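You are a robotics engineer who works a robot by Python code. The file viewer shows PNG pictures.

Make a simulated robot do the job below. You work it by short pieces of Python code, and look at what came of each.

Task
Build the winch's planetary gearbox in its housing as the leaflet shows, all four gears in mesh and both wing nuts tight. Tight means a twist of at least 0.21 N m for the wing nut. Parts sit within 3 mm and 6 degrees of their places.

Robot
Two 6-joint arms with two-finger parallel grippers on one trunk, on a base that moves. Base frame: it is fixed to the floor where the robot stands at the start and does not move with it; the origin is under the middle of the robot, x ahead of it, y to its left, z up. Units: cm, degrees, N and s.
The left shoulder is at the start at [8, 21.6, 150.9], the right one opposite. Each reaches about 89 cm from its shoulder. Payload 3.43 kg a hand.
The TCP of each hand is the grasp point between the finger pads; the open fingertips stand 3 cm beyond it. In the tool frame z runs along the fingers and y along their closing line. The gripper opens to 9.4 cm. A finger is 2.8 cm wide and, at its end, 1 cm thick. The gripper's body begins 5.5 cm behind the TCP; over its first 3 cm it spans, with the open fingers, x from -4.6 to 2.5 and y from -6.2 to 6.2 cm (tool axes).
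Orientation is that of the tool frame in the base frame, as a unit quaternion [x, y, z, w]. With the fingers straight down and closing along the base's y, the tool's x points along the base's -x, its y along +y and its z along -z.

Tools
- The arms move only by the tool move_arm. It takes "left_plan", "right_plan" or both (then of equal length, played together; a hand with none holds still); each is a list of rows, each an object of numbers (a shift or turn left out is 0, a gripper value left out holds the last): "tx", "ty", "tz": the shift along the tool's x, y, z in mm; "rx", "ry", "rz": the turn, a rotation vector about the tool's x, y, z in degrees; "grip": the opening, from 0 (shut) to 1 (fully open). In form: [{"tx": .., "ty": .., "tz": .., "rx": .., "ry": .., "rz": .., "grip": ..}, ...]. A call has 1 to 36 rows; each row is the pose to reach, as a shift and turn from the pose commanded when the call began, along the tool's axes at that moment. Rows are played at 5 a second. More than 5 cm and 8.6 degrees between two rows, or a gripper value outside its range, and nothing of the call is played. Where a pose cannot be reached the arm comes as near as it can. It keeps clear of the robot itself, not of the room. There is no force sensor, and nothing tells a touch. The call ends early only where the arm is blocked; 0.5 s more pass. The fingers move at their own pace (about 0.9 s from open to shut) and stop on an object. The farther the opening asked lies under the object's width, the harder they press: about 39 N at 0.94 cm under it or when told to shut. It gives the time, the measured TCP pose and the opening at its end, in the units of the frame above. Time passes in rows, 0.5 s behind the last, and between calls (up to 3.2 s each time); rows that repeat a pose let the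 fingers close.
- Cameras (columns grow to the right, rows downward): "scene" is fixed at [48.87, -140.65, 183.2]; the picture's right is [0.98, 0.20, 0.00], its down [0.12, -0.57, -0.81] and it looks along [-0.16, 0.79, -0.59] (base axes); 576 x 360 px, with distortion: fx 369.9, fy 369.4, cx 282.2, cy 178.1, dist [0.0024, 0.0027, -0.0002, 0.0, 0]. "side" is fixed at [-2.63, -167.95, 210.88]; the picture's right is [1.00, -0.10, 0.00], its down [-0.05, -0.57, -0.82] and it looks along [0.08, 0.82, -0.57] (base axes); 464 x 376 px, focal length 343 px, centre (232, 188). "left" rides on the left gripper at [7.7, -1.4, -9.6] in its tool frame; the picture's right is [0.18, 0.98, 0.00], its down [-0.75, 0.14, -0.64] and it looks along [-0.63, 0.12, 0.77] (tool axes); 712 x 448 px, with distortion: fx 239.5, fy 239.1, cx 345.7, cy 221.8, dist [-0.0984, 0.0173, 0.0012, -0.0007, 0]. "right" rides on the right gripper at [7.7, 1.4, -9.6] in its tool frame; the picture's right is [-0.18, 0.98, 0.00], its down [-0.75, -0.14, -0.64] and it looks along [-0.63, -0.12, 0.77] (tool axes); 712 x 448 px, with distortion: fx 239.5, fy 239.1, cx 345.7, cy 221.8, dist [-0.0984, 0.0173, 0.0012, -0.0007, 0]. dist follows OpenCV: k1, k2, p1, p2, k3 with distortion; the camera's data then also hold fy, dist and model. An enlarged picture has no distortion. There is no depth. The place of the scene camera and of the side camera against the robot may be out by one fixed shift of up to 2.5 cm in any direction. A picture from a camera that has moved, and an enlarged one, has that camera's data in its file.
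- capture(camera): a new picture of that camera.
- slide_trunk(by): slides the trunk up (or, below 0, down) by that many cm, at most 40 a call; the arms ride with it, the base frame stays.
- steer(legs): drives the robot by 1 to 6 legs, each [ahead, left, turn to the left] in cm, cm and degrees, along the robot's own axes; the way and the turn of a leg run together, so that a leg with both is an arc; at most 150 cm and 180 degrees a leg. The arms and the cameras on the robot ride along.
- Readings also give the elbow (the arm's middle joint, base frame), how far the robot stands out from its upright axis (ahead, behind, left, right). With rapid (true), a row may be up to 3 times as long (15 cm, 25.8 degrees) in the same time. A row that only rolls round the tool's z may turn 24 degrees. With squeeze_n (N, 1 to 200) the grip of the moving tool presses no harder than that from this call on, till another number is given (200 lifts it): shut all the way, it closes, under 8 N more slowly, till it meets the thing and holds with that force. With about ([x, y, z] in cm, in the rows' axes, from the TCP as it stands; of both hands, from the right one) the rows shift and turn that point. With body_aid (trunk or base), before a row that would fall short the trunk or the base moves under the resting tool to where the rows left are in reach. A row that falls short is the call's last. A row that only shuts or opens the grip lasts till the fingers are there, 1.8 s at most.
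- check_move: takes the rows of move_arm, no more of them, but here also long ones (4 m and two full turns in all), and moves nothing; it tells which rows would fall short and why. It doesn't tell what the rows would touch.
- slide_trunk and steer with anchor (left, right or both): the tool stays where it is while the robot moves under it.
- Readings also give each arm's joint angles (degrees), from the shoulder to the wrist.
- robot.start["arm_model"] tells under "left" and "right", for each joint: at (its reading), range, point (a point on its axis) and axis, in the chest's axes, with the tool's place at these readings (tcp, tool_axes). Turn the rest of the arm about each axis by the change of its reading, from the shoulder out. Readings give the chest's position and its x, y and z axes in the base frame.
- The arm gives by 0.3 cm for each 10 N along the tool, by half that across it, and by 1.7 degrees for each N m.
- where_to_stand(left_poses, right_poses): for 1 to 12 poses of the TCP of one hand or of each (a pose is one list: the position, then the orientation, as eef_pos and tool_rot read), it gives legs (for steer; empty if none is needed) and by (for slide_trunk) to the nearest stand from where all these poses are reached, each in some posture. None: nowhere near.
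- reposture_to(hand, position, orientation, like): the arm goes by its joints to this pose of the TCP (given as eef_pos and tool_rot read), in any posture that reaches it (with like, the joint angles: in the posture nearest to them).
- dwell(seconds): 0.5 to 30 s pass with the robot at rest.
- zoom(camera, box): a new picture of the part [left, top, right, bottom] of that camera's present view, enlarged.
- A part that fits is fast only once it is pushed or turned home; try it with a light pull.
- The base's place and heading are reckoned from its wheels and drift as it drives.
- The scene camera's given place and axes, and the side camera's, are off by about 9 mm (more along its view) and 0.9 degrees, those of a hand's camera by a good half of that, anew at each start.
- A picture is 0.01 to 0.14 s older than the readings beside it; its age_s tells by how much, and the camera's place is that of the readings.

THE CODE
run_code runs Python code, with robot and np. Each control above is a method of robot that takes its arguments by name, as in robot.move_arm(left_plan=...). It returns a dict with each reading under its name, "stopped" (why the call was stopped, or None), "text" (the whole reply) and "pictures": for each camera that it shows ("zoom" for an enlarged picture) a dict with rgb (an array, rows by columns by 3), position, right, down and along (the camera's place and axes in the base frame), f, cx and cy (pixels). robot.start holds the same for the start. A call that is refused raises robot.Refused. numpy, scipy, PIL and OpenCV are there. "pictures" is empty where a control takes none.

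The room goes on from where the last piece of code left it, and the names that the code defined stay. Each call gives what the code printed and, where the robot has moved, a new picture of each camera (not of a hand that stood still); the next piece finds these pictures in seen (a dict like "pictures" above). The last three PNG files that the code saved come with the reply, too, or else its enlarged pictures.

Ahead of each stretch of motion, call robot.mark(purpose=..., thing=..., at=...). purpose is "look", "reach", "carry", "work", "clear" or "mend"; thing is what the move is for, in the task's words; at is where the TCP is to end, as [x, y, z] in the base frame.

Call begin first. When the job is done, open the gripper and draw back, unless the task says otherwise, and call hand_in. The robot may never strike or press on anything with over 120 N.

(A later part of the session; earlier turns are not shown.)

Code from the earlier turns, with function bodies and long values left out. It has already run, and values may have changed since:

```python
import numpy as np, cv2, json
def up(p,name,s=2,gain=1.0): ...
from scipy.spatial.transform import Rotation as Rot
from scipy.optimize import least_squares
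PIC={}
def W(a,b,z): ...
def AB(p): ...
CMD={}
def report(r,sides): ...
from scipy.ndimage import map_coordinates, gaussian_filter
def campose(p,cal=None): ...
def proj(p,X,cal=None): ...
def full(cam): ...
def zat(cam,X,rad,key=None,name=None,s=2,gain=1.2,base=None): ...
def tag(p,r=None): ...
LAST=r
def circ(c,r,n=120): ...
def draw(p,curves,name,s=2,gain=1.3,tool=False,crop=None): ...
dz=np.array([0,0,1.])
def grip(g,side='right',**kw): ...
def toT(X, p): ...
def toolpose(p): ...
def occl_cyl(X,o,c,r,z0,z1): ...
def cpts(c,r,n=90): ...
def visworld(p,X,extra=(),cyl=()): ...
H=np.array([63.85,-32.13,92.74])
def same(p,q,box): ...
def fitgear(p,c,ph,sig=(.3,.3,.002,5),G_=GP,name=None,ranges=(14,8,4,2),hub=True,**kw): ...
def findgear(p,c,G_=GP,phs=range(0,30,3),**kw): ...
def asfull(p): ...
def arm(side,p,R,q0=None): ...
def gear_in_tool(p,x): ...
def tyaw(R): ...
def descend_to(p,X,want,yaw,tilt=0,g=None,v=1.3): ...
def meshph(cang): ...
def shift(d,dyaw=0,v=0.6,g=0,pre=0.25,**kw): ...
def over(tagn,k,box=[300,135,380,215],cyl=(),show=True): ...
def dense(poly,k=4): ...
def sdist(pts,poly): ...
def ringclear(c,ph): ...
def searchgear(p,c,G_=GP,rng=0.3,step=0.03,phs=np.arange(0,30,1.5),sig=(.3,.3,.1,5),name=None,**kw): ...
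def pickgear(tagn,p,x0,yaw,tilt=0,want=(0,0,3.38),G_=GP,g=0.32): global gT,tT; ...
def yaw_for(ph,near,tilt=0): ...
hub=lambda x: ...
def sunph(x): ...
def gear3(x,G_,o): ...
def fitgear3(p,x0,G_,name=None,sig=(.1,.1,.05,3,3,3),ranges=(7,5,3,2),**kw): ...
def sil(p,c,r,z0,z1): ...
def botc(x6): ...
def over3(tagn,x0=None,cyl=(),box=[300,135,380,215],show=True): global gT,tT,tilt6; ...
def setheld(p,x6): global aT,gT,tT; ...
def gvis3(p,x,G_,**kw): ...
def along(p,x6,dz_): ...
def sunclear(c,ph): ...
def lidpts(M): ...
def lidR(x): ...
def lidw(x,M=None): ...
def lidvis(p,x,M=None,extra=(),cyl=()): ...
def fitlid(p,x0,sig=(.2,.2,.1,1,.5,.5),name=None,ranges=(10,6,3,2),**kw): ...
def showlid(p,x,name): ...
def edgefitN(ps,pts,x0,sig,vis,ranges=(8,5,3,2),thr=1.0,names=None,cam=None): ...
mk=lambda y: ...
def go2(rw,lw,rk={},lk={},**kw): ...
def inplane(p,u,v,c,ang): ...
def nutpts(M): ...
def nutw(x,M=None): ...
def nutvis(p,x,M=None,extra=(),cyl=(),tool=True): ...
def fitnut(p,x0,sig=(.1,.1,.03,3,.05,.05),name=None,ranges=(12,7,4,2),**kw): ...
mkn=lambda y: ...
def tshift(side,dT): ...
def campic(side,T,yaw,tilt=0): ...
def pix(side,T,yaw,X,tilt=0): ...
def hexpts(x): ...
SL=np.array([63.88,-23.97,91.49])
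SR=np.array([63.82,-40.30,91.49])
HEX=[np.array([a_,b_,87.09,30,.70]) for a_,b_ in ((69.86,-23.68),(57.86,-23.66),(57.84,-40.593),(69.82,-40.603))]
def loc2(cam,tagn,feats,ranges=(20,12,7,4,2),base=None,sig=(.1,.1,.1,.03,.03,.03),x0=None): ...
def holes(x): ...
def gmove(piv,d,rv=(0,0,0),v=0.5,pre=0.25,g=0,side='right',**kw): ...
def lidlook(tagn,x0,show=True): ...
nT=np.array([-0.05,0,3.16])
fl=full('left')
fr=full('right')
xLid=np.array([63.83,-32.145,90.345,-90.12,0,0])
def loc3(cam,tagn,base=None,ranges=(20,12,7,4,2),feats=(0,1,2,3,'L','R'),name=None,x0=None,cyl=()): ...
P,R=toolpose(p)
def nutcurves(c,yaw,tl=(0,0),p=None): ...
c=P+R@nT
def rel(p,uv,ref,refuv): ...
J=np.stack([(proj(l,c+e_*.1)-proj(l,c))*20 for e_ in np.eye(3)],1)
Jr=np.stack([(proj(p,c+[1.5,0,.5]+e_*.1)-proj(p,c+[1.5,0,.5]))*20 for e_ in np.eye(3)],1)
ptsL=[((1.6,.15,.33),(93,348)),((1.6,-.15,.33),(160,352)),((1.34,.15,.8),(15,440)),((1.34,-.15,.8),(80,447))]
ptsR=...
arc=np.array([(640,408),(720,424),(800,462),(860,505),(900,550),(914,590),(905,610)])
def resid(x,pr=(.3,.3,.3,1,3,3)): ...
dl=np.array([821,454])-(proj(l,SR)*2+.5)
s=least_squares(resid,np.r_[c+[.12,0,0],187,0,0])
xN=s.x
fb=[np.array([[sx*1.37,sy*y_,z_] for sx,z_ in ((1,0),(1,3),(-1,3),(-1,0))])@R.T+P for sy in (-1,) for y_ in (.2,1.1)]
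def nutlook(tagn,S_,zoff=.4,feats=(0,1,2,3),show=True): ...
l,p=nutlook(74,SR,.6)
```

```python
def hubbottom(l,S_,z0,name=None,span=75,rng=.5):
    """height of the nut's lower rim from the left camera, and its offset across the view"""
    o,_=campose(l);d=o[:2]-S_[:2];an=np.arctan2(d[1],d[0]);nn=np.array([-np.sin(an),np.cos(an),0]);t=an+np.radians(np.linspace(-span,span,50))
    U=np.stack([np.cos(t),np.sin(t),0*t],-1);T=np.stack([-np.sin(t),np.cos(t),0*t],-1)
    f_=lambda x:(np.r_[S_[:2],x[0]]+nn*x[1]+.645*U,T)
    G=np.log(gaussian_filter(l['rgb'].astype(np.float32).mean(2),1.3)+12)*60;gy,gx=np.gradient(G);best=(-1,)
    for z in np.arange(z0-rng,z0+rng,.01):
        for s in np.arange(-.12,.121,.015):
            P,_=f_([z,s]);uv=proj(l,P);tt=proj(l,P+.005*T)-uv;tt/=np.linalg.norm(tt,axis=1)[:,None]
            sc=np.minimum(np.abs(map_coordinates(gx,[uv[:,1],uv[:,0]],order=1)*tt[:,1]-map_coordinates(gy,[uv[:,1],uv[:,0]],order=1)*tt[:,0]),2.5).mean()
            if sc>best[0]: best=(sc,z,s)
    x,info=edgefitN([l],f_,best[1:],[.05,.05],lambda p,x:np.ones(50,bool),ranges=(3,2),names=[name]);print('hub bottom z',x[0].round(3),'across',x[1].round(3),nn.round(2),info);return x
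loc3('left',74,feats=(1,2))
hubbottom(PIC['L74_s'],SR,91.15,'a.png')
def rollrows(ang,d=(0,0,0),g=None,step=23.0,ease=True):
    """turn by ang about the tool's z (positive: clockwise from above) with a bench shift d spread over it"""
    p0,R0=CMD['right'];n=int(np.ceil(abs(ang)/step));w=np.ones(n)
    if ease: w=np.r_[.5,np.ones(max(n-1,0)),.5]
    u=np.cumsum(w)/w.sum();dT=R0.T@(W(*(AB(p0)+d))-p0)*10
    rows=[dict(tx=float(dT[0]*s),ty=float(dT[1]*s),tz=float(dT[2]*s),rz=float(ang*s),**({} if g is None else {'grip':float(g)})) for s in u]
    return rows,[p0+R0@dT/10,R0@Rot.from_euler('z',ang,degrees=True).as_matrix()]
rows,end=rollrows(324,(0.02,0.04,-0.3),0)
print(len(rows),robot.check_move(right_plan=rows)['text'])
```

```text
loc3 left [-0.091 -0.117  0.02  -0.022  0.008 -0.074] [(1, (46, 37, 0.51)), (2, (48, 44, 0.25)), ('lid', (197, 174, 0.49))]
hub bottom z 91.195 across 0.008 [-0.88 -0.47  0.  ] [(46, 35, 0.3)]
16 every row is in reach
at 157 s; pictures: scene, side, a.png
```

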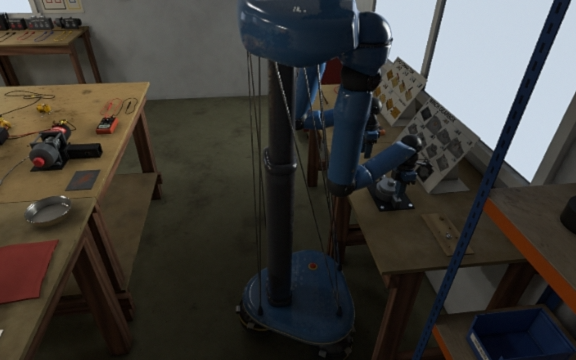

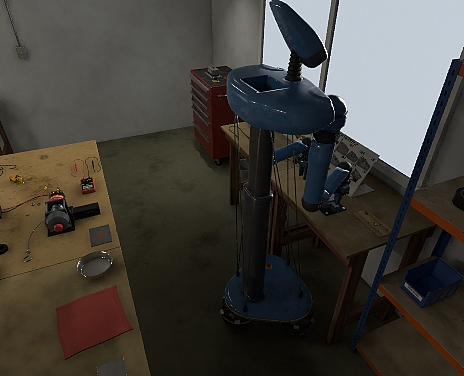

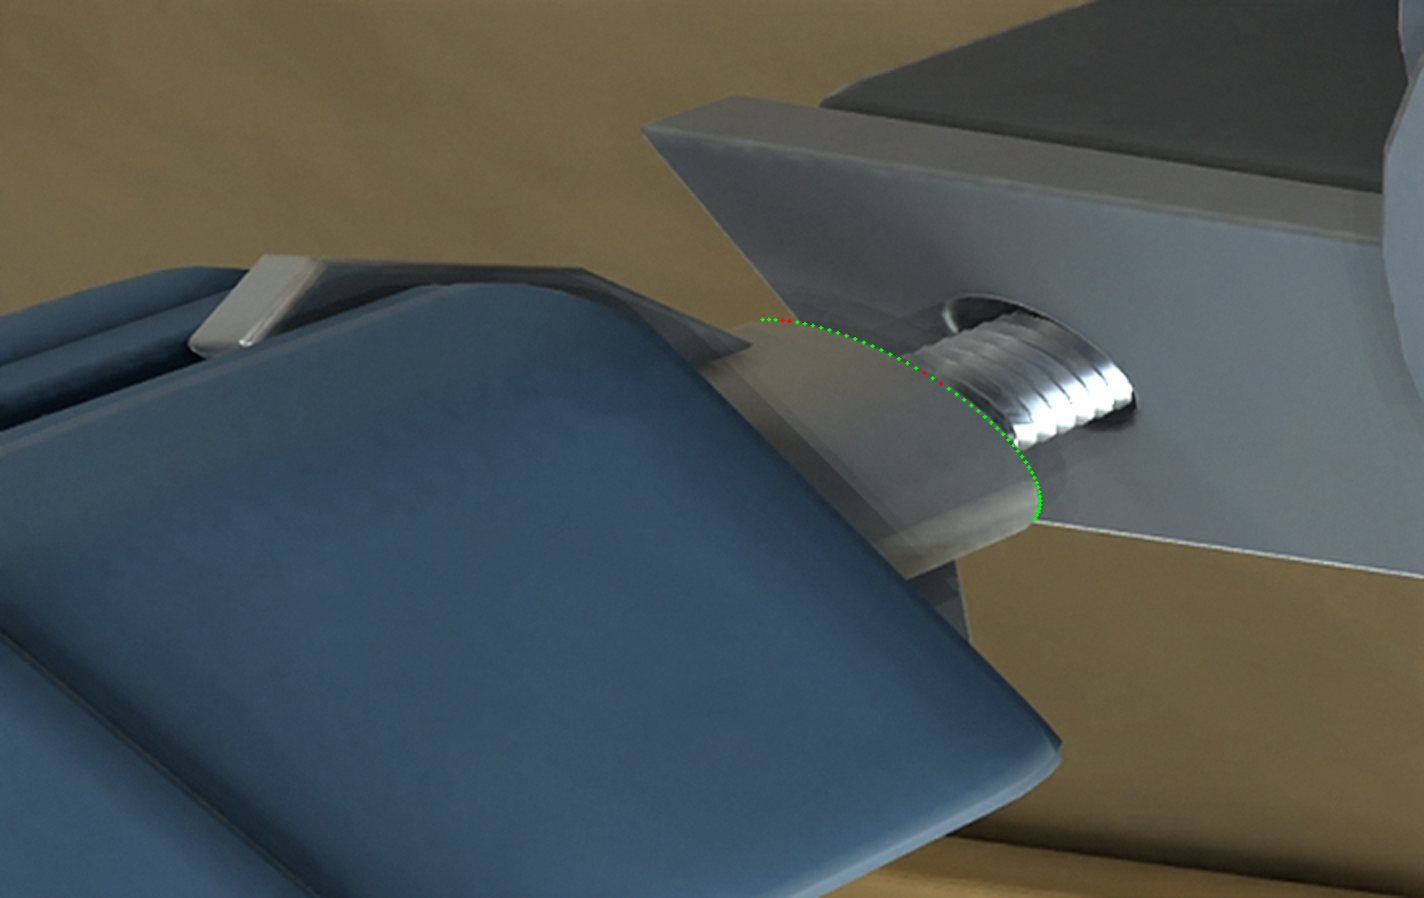

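```python
def roll(ang,d=(0,0,0),g=None,**kw):
    global LAST
    rk={k:kw.pop(k) for k in ('step','ease') if k in kw}
    rows,end=rollrows(ang,np.array(d,float),g,**rk);r=robot.move_arm(right_plan=rows,**kw);LAST=r;CMD['right']=end;report(r,['right'])
    if r['stopped']: print(r['text']);raise RuntimeError('stopped')
    return r
robot.mark(purpose='work',thing='first wing nut',at=list(W(SR[0],SR[1],94.45)))
try: r=roll(324,(0.02,0.04,-0.25),0)
except robot.Refused as e: print('refused',e)
else:
    l,p=nutlook(75,SR,.6);loc3('left',75,feats=(1,2));hubbottom(l,SR,91.05,'a.png');print(r["right joints allow a turn about the tool's z of"])
```

```text
right t 160.5 ab [ 63.96 -40.36  94.95] yaw -137.03 err [ 0.1  -0.   -0.06] [ 0.41 -0.02 -0.03] grip 0.19 q [-23.7, -10.0, 0.0, 115.9, 0.3, -105.7, 161.3] chest 146.58 stop None
loc3 right [-0.05  -0.022  0.051  0.029 -0.004  0.141] [(1, (23, 14, 0.64)), (3, (44, 37, 0.58)), ('lid', (170, 149, 0.45))]
tool [ 63.834 -40.363  94.995] true-cmd [-0.021 -0.009 -0.015] yaw -136.94
loc3 left [-0.087 -0.111  0.02  -0.027  0.011 -0.067] [(1, (45, 39, 0.39)), (2, (48, 45, 0.26)), ('lid', (198, 172, 0.48))]
hub bottom z 90.938 across -0.039 [-0.88 -0.47  0.  ] [(50, 47, 0.27)]
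[10.0, -330.0]
at 160 s; pictures: scene, right, side, c.png, a.png
```

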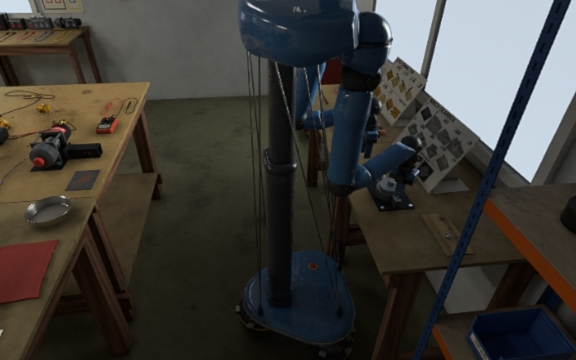

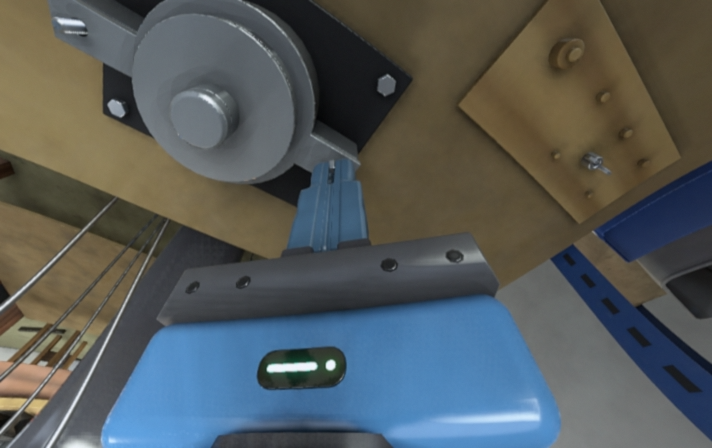

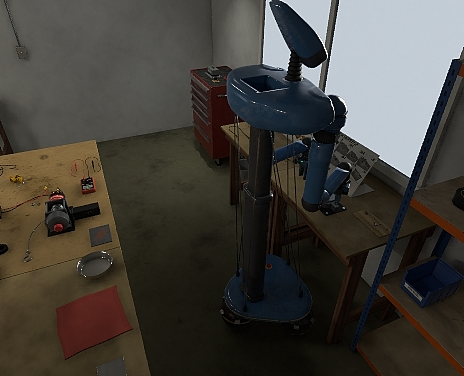

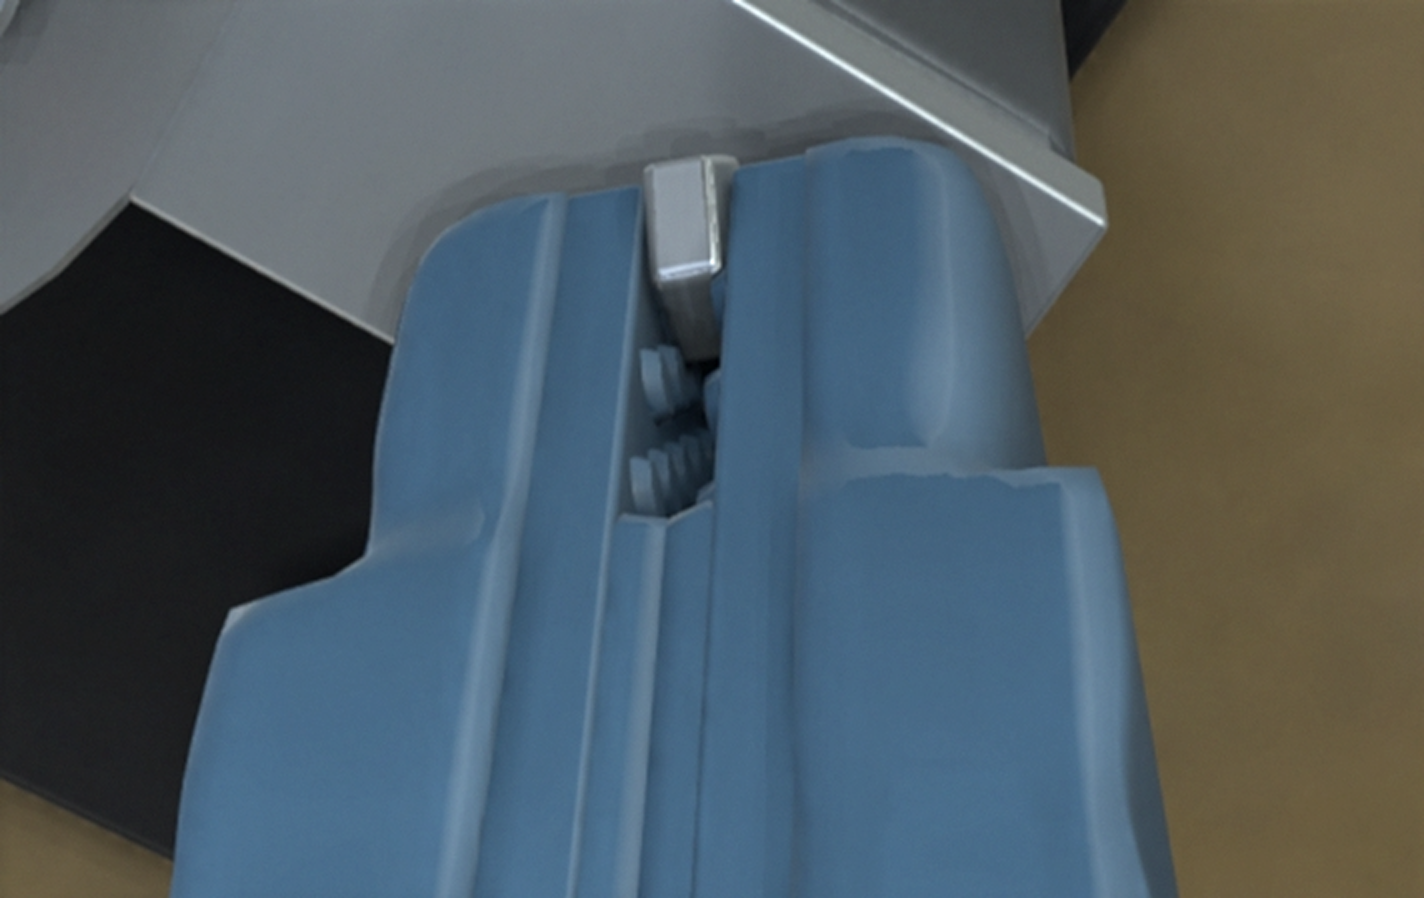

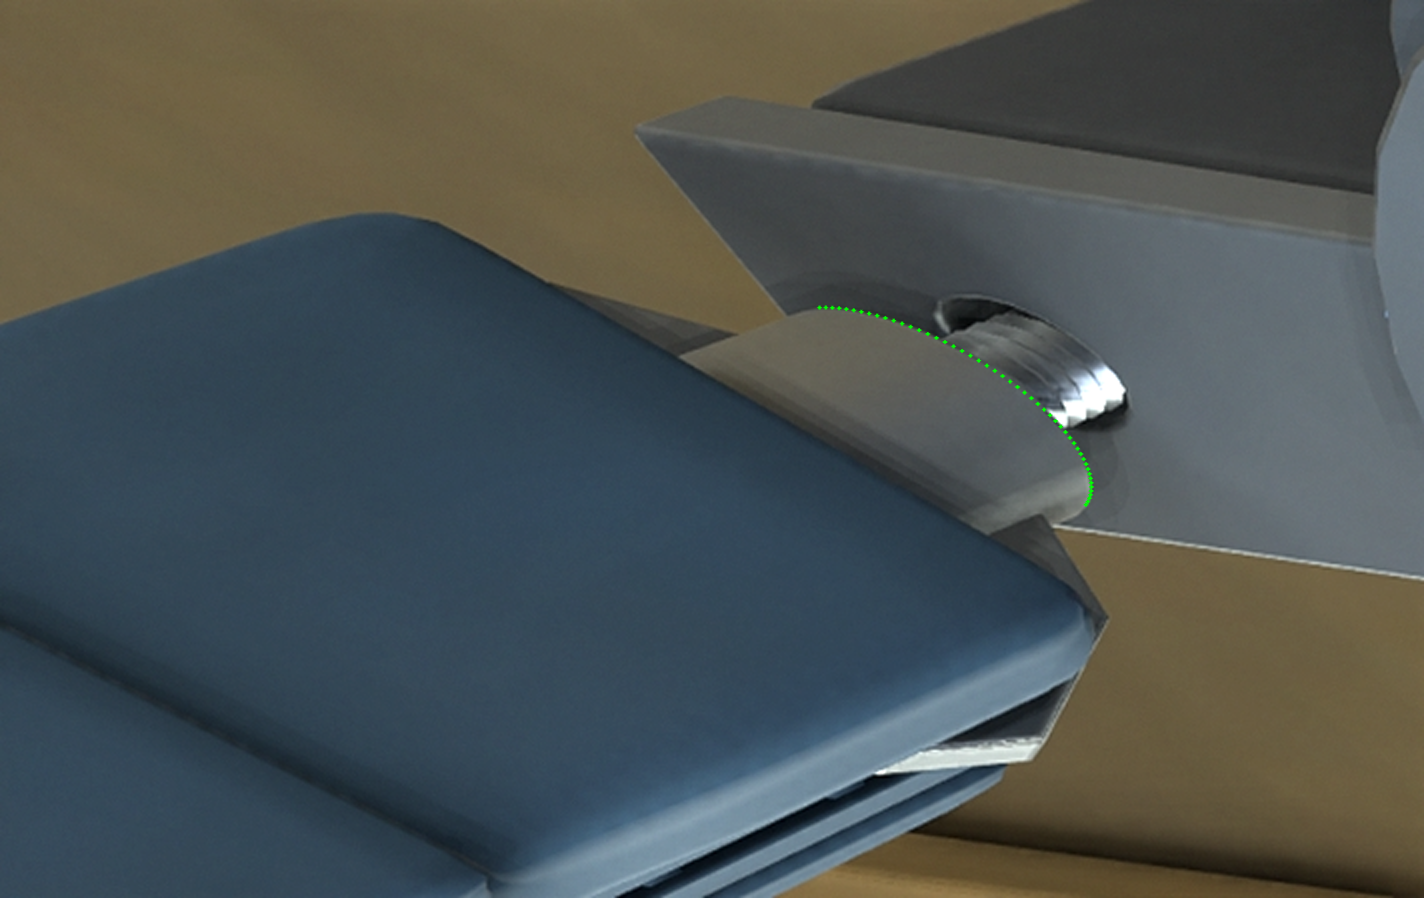

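```python
r=grip(0.42)
l,p=nutlook(76,SR,.6,show=False);loc3('left',76,feats=(1,2));xb=hubbottom(l,SR,90.8,'a.png')
xn,info=fitnut(p,np.r_[SR[:2],xb[0]+1.0,-137,0,0],sig=(.1,.1,.1,4,1,1),name='c.png',ranges=(20,12,7,4,2));print(xn,info,'in tool',toT(xn[:3],p))
```

```text
right t 161.2 ab [ 63.94 -40.36  95.08] yaw -137.19 err [ 0.08 -0.01  0.07] [ 0.57 -0.07 -0.19] grip 3.9 q [-23.7, -10.0, 0.0, 116.1, 0.3, -105.8, 161.3] chest 146.58 stop None
loc3 right [-0.099  0.059 -0.01  -0.    -0.004  0.079] [(1, (34, 16, 1.2)), (3, (44, 41, 0.35)), ('lid', (181, 165, 0.44))]
tool [ 63.848 -40.357  95.062] true-cmd [-0.006 -0.003  0.052] yaw -137.12
loc3 left [-0.083 -0.114  0.019 -0.027  0.014 -0.065] [(1, (45, 35, 0.65)), (2, (48, 44, 0.24)), ('lid', (192, 170, 0.47))]
hub bottom z 90.532 across -0.121 [-0.88 -0.47  0.  ] [(41, 32, 0.54)]
[  63.781  -40.344   91.708 -137.064   -0.353    0.666] [(110, 103, 0.38)] in tool [-0.064 -0.044  3.354]
at 161 s; pictures: scene, right, side, a.png, c.png
```

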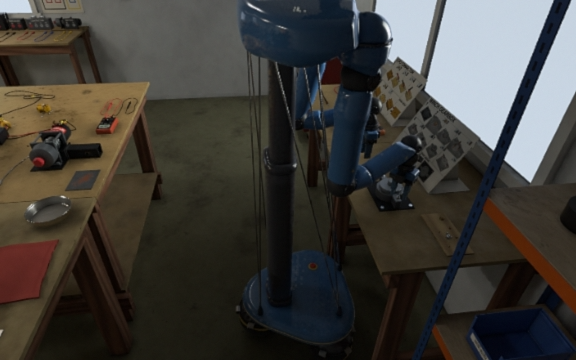

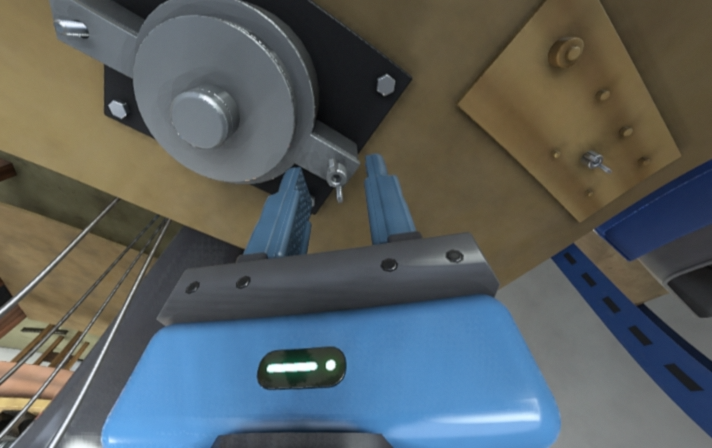

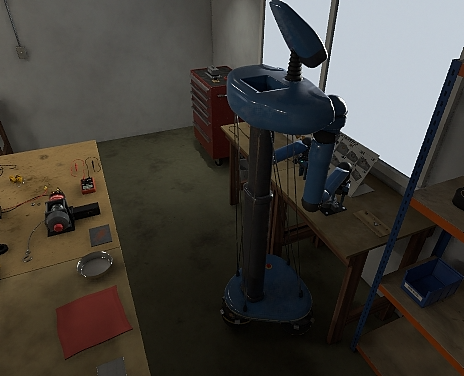

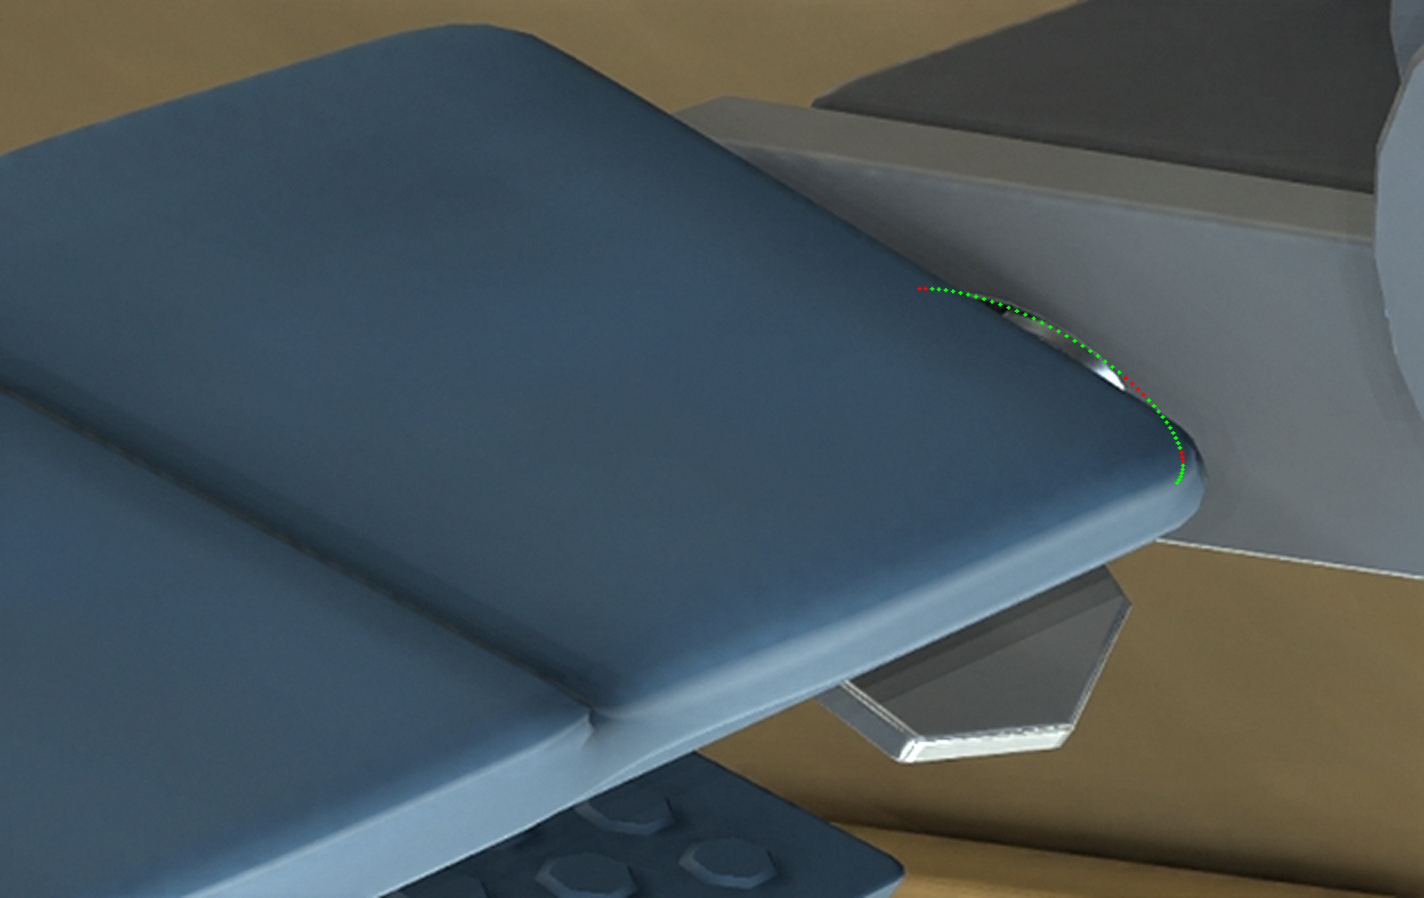

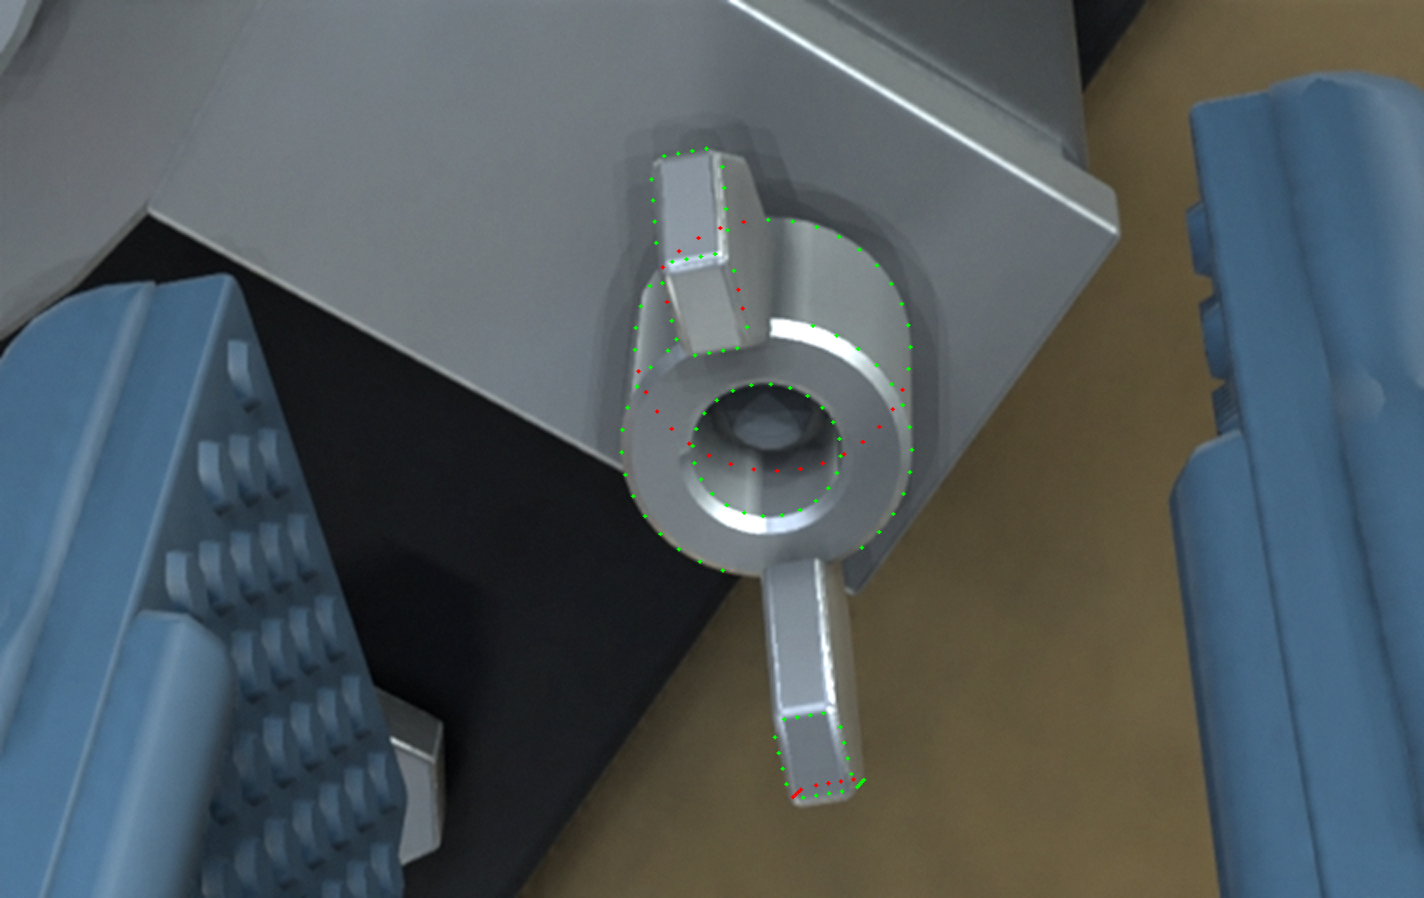

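```python
def nutaxis(p,S_,z0,yaw,name=None,ranges=(20,12,7,4,2)):
    """fit the nut, then slide the fit along the line of sight to the stud's axis"""
    xn,info=fitnut(p,np.r_[S_[:2],z0,yaw,0,0],sig=(.06,.06,.15,4,.5,.5),name=name,ranges=ranges);o,_=campose(p);d=o-xn[:3];d/=d[2]
    k=((S_[:2]-xn[:2])@d[:2])/(d[:2]@d[:2]);c=xn[:3]+k*d;print('nut',xn,info,'-> hub top on axis',c.round(3),'in tool',toT(c,p));return c,xn[3]
c,ya=nutaxis(p,SR,91.8,-137);ZN=[c[2]]
def seq(steps,**kw):
    """steps: ('g',opening) | ('r',angle,bench shift) | ('h',rows); all in one call"""
    global LAST
    p0,R0=CMD['right'];rows=[];A=0;D=np.zeros(3)
    def row(A,D,g=None):
        dT=R0.T@(W(*(AB(p0)+D))-p0)*10;return dict(tx=float(dT[0]),ty=float(dT[1]),tz=float(dT[2]),rz=float(A),**({} if g is None else {'grip':float(g)}))
    for s in steps:
        if s[0]=='g': rows.append(row(A,D,s[1]))
        elif s[0]=='h': rows+=[row(A,D)]*s[1]
        else:
            step=s[3] if len(s)>3 else 23;n=int(np.ceil(abs(s[1])/step));w=np.r_[.5,np.ones(max(n-1,0)),.5];u=np.cumsum(w)/w.sum();d=np.array(s[2],float)
            rows+=[row(A+s[1]*k,D+d*k) for k in u];A+=s[1];D=D+d
    r=robot.move_arm(right_plan=rows,**kw);LAST=r;CMD['right']=[W(*(AB(p0)+D)),R0@Rot.from_euler('z',A,degrees=True).as_matrix()];report(r,['right'])
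    if r['stopped']: print(r['text']);raise RuntimeError('stopped')
    return r
r=seq([('r',-180,(-0.02,0.045,-0.09))])
l,p=nutlook(77,SR,.6,show=False);c,ya=nutaxis(p,SR,91.8,43,'b.png')
if abs(toT(c,p)[2]-3.15)<.12 and abs(c[2]-ZN[0])<.1:
    r=seq([('g',0),('h',1),('r',180,(0,0,-0.08))],squeeze_n=14)
    l,p=nutlook(78,SR,.6,show=False);loc3('left',78,feats=(1,2));xb=hubbottom(l,SR,90.7,'a.png',rng=.25)
```

```text
nut [  63.805  -40.329   91.758 -137.117   -0.109    0.31 ] [(108, 96, 0.43)] -> hub top on axis [ 63.829 -40.317  91.806] in tool [-0.01  -0.031  3.257]
right t 163.4 ab [ 63.96 -40.43  94.87] yaw 43.13 err [ 0.12 -0.12 -0.05] [0.45 0.13 0.13] grip 3.9 q [-23.6, -9.9, 0.0, 115.8, 0.5, -105.7, -19.0] chest 146.58 stop None
loc3 right [-0.106  0.111 -0.061  0.002  0.028 -0.079] [(1, (22, 15, 0.38)), (2, (48, 42, 0.3)), ('lid', (82, 53, 0.62))]
tool [ 63.876 -40.231  94.93 ] true-cmd [0.042 0.078 0.01 ] yaw 43.11
nut [ 63.858 -40.231  91.784  43.271  -0.029  -0.086] [(98, 91, 0.28)] -> hub top on axis [ 63.8   -40.264  91.9  ] in tool [0.091 0.006 3.029]
at 163 s; pictures: scene, right, side, b.png
```

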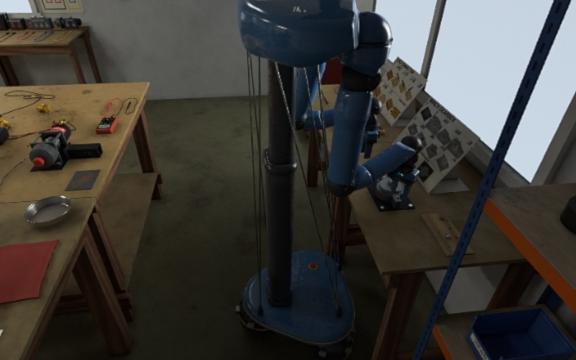

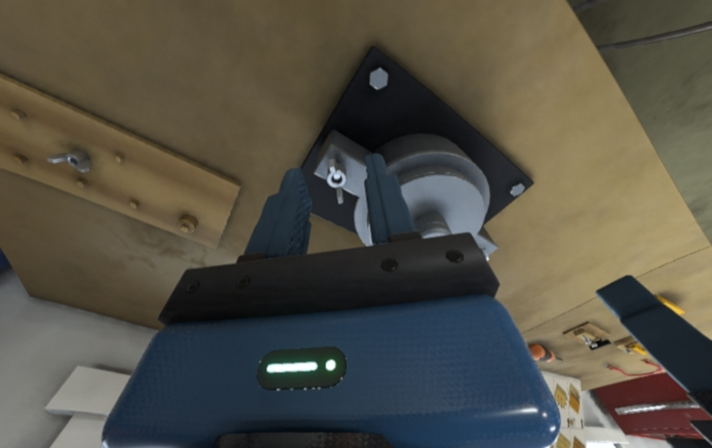

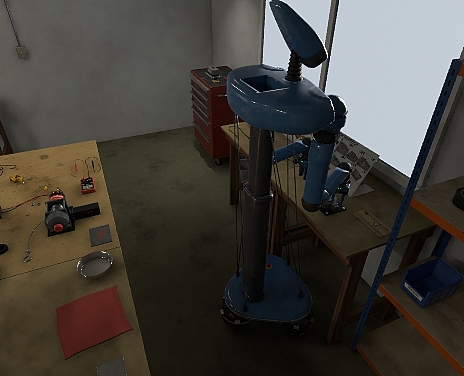

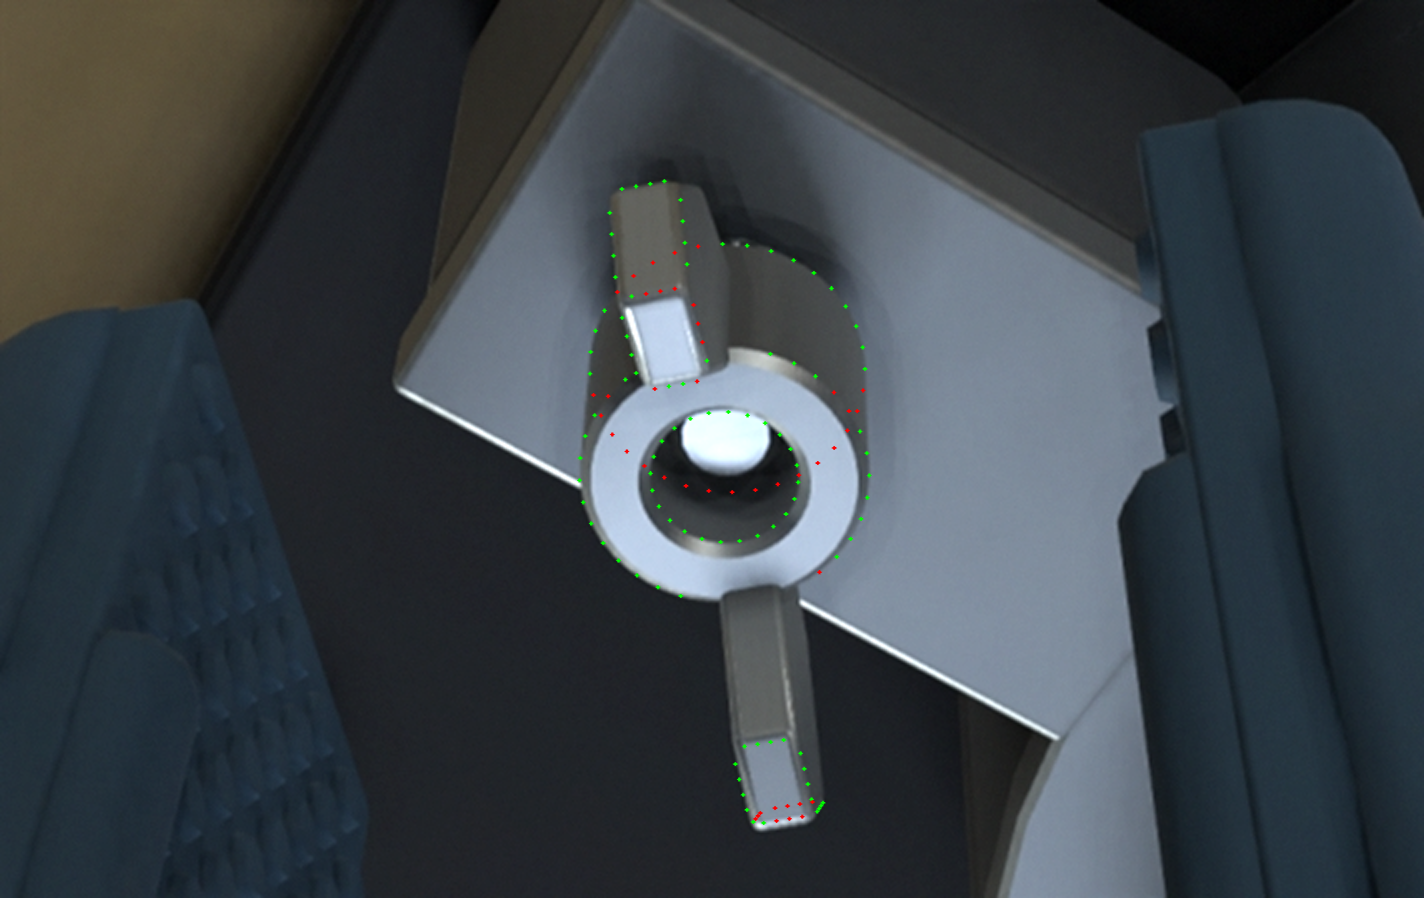

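```python
loc3('left',77,feats=(1,2))
r=seq([('g',0),('h',1),('r',180,(0,0,-0.08))],squeeze_n=14)
l,p=nutlook(78,SR,.6,show=True);loc3('left',78,feats=(1,2));xb=hubbottom(l,SR,90.7,'a.png',rng=.25)
```

```text
loc3 left [-0.091 -0.113  0.019 -0.027  0.014 -0.064] [(1, (44, 39, 0.38)), (2, (48, 45, 0.24)), ('lid', (190, 170, 0.48))]
right t 168.2 ab [ 63.92 -40.46  94.83] yaw -137.03 err [ 0.08 -0.15 -0.01] [ 0.04  0.16 -0.03] grip 0.23 q [-23.9, -9.8, 0.0, 115.6, 0.1, -105.9, 161.5] chest 146.74 stop None
loc3 right [-0.082  0.094  0.045  0.028  0.013  0.068] [(1, (25, 17, 0.45)), (3, (26, 24, 0.35)), ('lid', (166, 136, 0.38))]
tool [ 63.728 -40.364  94.909] true-cmd [-0.106 -0.055  0.069] yaw -137.03
loc3 left [-0.025 -0.041  0.008 -0.063  0.016  0.005] [(1, (46, 43, 0.26)), (2, (48, 46, 0.3)), ('lid', (194, 161, 0.49))]
hub bottom z 90.78 across -0.012 [-0.88 -0.47  0.  ] [(49, 45, 0.26)]
at 168 s; pictures: scene, right, side, c.png, a.png
```

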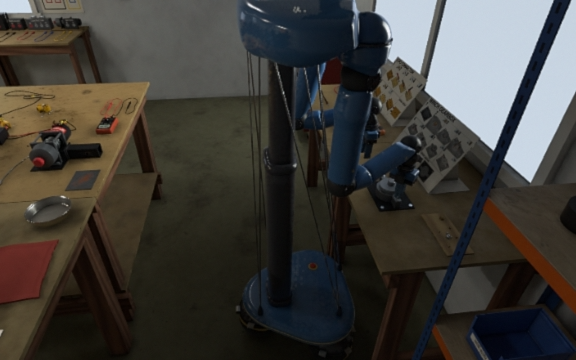

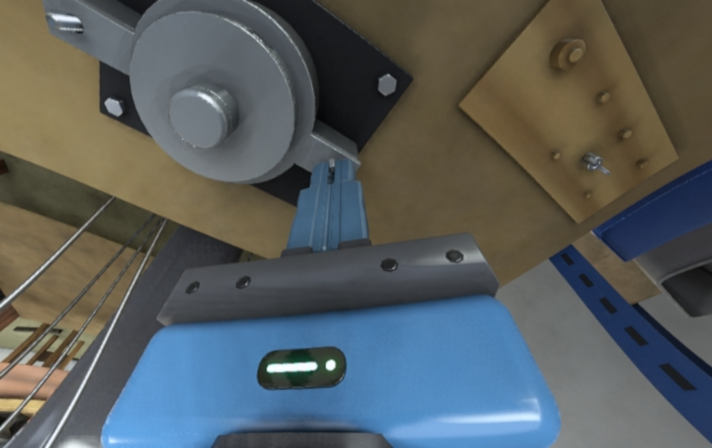

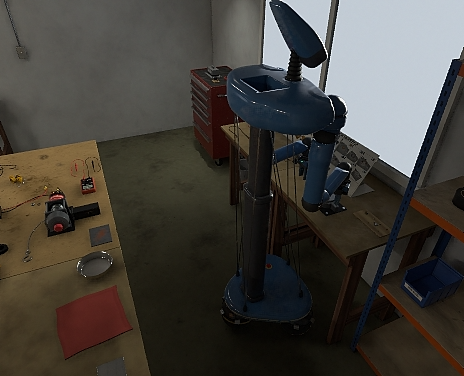

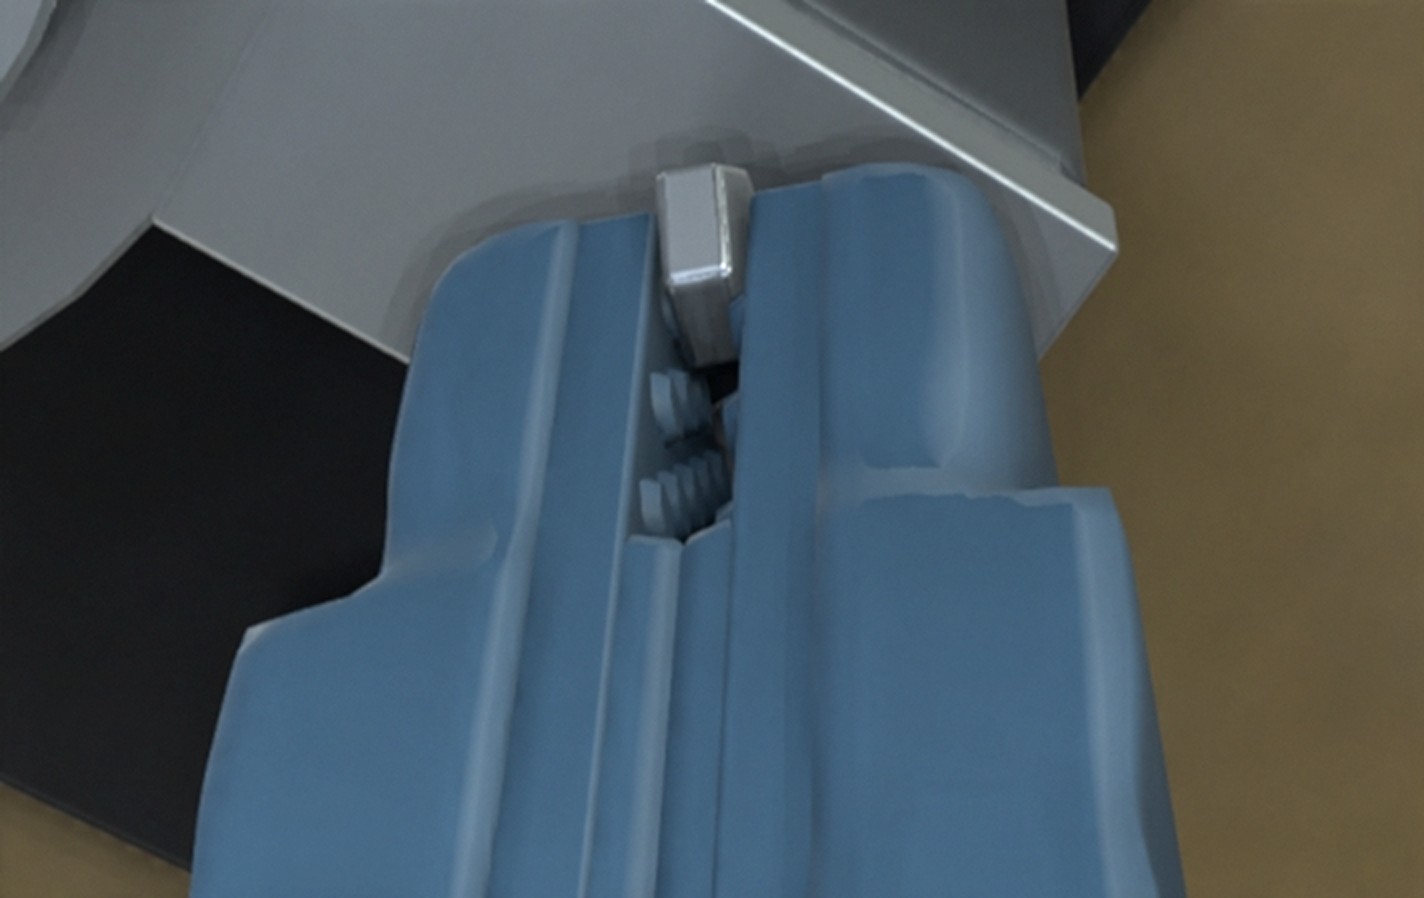

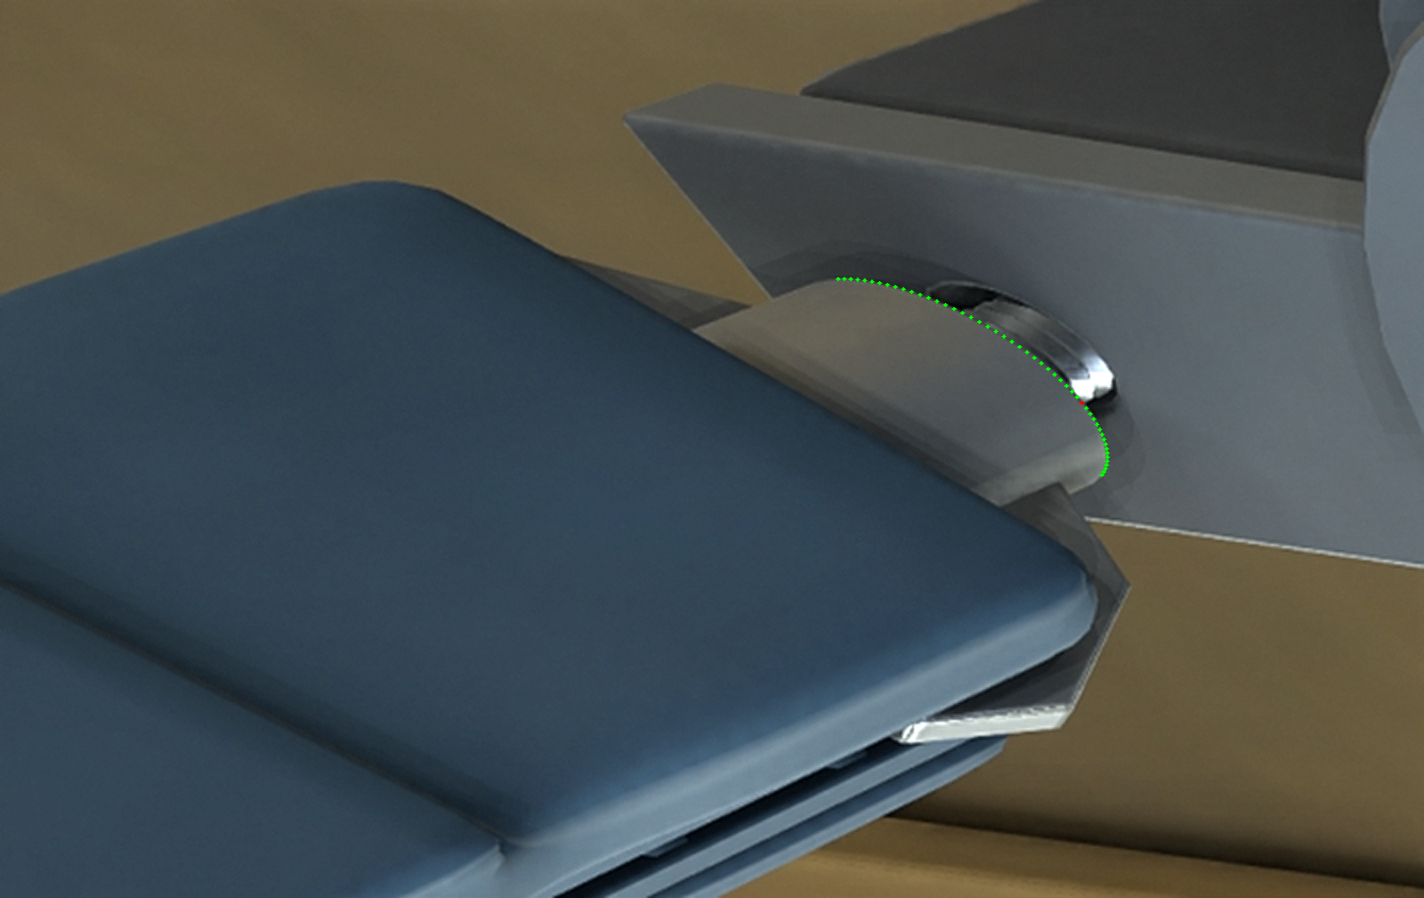

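```python
def tipfit(p,S_,name=None):
    G=np.log(gaussian_filter(p['rgb'].astype(np.float32).mean(2),1.5)+12)*60;gy,gx=np.gradient(G);o,_=campose(p);d=S_[:2]-o[:2];an=np.arctan2(d[1],d[0]);t=an+np.radians(np.linspace(-110,110,30))
    U=np.stack([np.cos(t),np.sin(t),0*t],-1);T=np.stack([-np.sin(t),np.cos(t),0*t],-1);f_=lambda x:(np.r_[x,S_[2]]+.2*U,T)
    offs=np.array([(a_,b_,0) for a_ in np.arange(-.14,.141,.01) for b_ in np.arange(-.14,.141,.01)]);P,_=f_(S_[:2]);tt=proj(p,P+.005*T)-proj(p,P);tt/=np.linalg.norm(tt,axis=1)[:,None];uv=proj(p,P[None]+offs[:,None])
    sc=np.abs((map_coordinates(gx,[uv[...,1],uv[...,0]],order=1)*tt[:,1]-map_coordinates(gy,[uv[...,1],uv[...,0]],order=1)*tt[:,0]).mean(1))
    x,info=edgefitN([p],f_,S_[:2]+offs[sc.argmax(),:2],[.05,.05],lambda p,x:np.ones(30,bool),ranges=(3,2),names=[name]);return np.r_[x,S_[2]]
for k,yw in (('R76_s',-137),('R77_s',43)):
    tp=tipfit(PIC[k],SR);print(k,tp);nutaxis(PIC[k],tp,91.82,yw)
r=seq([('g',0.42),('r',-327,(0.02,0.0,-0.01))])
l,p=nutlook(79,SR,.6,show=False);tp=tipfit(p,SR);c,ya=nutaxis(p,tp,91.78,223,'b.png')
print(r["right joints allow a turn about the tool's z of"])
r=seq([('g',0),('h',1),('r',329,(0,0,-0.09))],squeeze_n=14)
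l,p=nutlook(80,SR,.6,show=True);loc3('left',80,feats=(1,2));xb=hubbottom(l,SR,90.68,'a.png',rng=.2)
```

```text
R76_s [ 63.8   -40.449  91.49 ]
nut [  63.795  -40.335   91.737 -137.105   -0.168    0.339] [(109, 101, 0.38)] -> hub top on axis [ 63.752 -40.358  91.65 ] in tool [-0.095 -0.053  3.412]
R77_s [ 63.823 -40.251  91.49 ]
nut [ 63.86  -40.23   91.777  43.273   0.01   -0.131] [(100, 91, 0.29)] -> hub top on axis [ 63.824 -40.251  91.851] in tool [ 0.065 -0.001  3.078]
right t 172.6 ab [ 63.88 -40.26  94.91] yaw -169.68 err [0.03 0.05 0.08] [0.14 0.39 0.32] grip 3.93 q [-23.8, -9.8, 0.0, 115.6, 0.3, -105.8, -165.9] chest 146.72 stop None
loc3 right [-0.047  0.145  0.069 -0.033  0.01  -0.054] [(0, (24, 19, 0.37)), (1, (10, 8, 0.44)), (2, (19, 14, 0.19)), (3, (48, 41, 0.59)), ('lid', (170, 148, 0.32))]
tool [ 63.846 -40.267  94.885] true-cmd [-0.009  0.042  0.055] yaw -169.85
nut [ 63.864 -40.313  91.718 223.725   0.104   0.325] [(102, 87, 0.3)] -> hub top on axis [ 63.744 -40.305  91.51 ] in tool [-0.098  0.033  3.375]
[330.0, 0.0]
right t 179.0 ab [ 63.92 -40.45  94.7 ] yaw -139.13 err [ 0.06 -0.14 -0.04] [ 0.31 -0.09 -0.13] grip 0.2 q [-23.9, -10.0, 0.0, 115.5, 0.1, -105.3, 163.5] chest 146.73 stop None
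loc3 right [-0.113  0.087  0.079  0.005 -0.019  0.105] [(1, (21, 10, 1.46)), (3, (44, 35, 0.46)), ('lid', (171, 147, 0.47))]
tool [ 63.806 -40.315  94.731] true-cmd [-0.049 -0.006 -0.009] yaw -139.04
loc3 left [ 0.055 -0.005 -0.049 -0.035  0.013  0.018] [(1, (44, 44, 0.33)), (2, (48, 46, 0.25)), ('lid', (193, 158, 0.28))]
hub bottom z 90.682 across -0.009 [-0.88 -0.47  0.  ] [(49, 49, 0.05)]
at 179 s; pictures: scene, side, b.png, c.png, a.png
```

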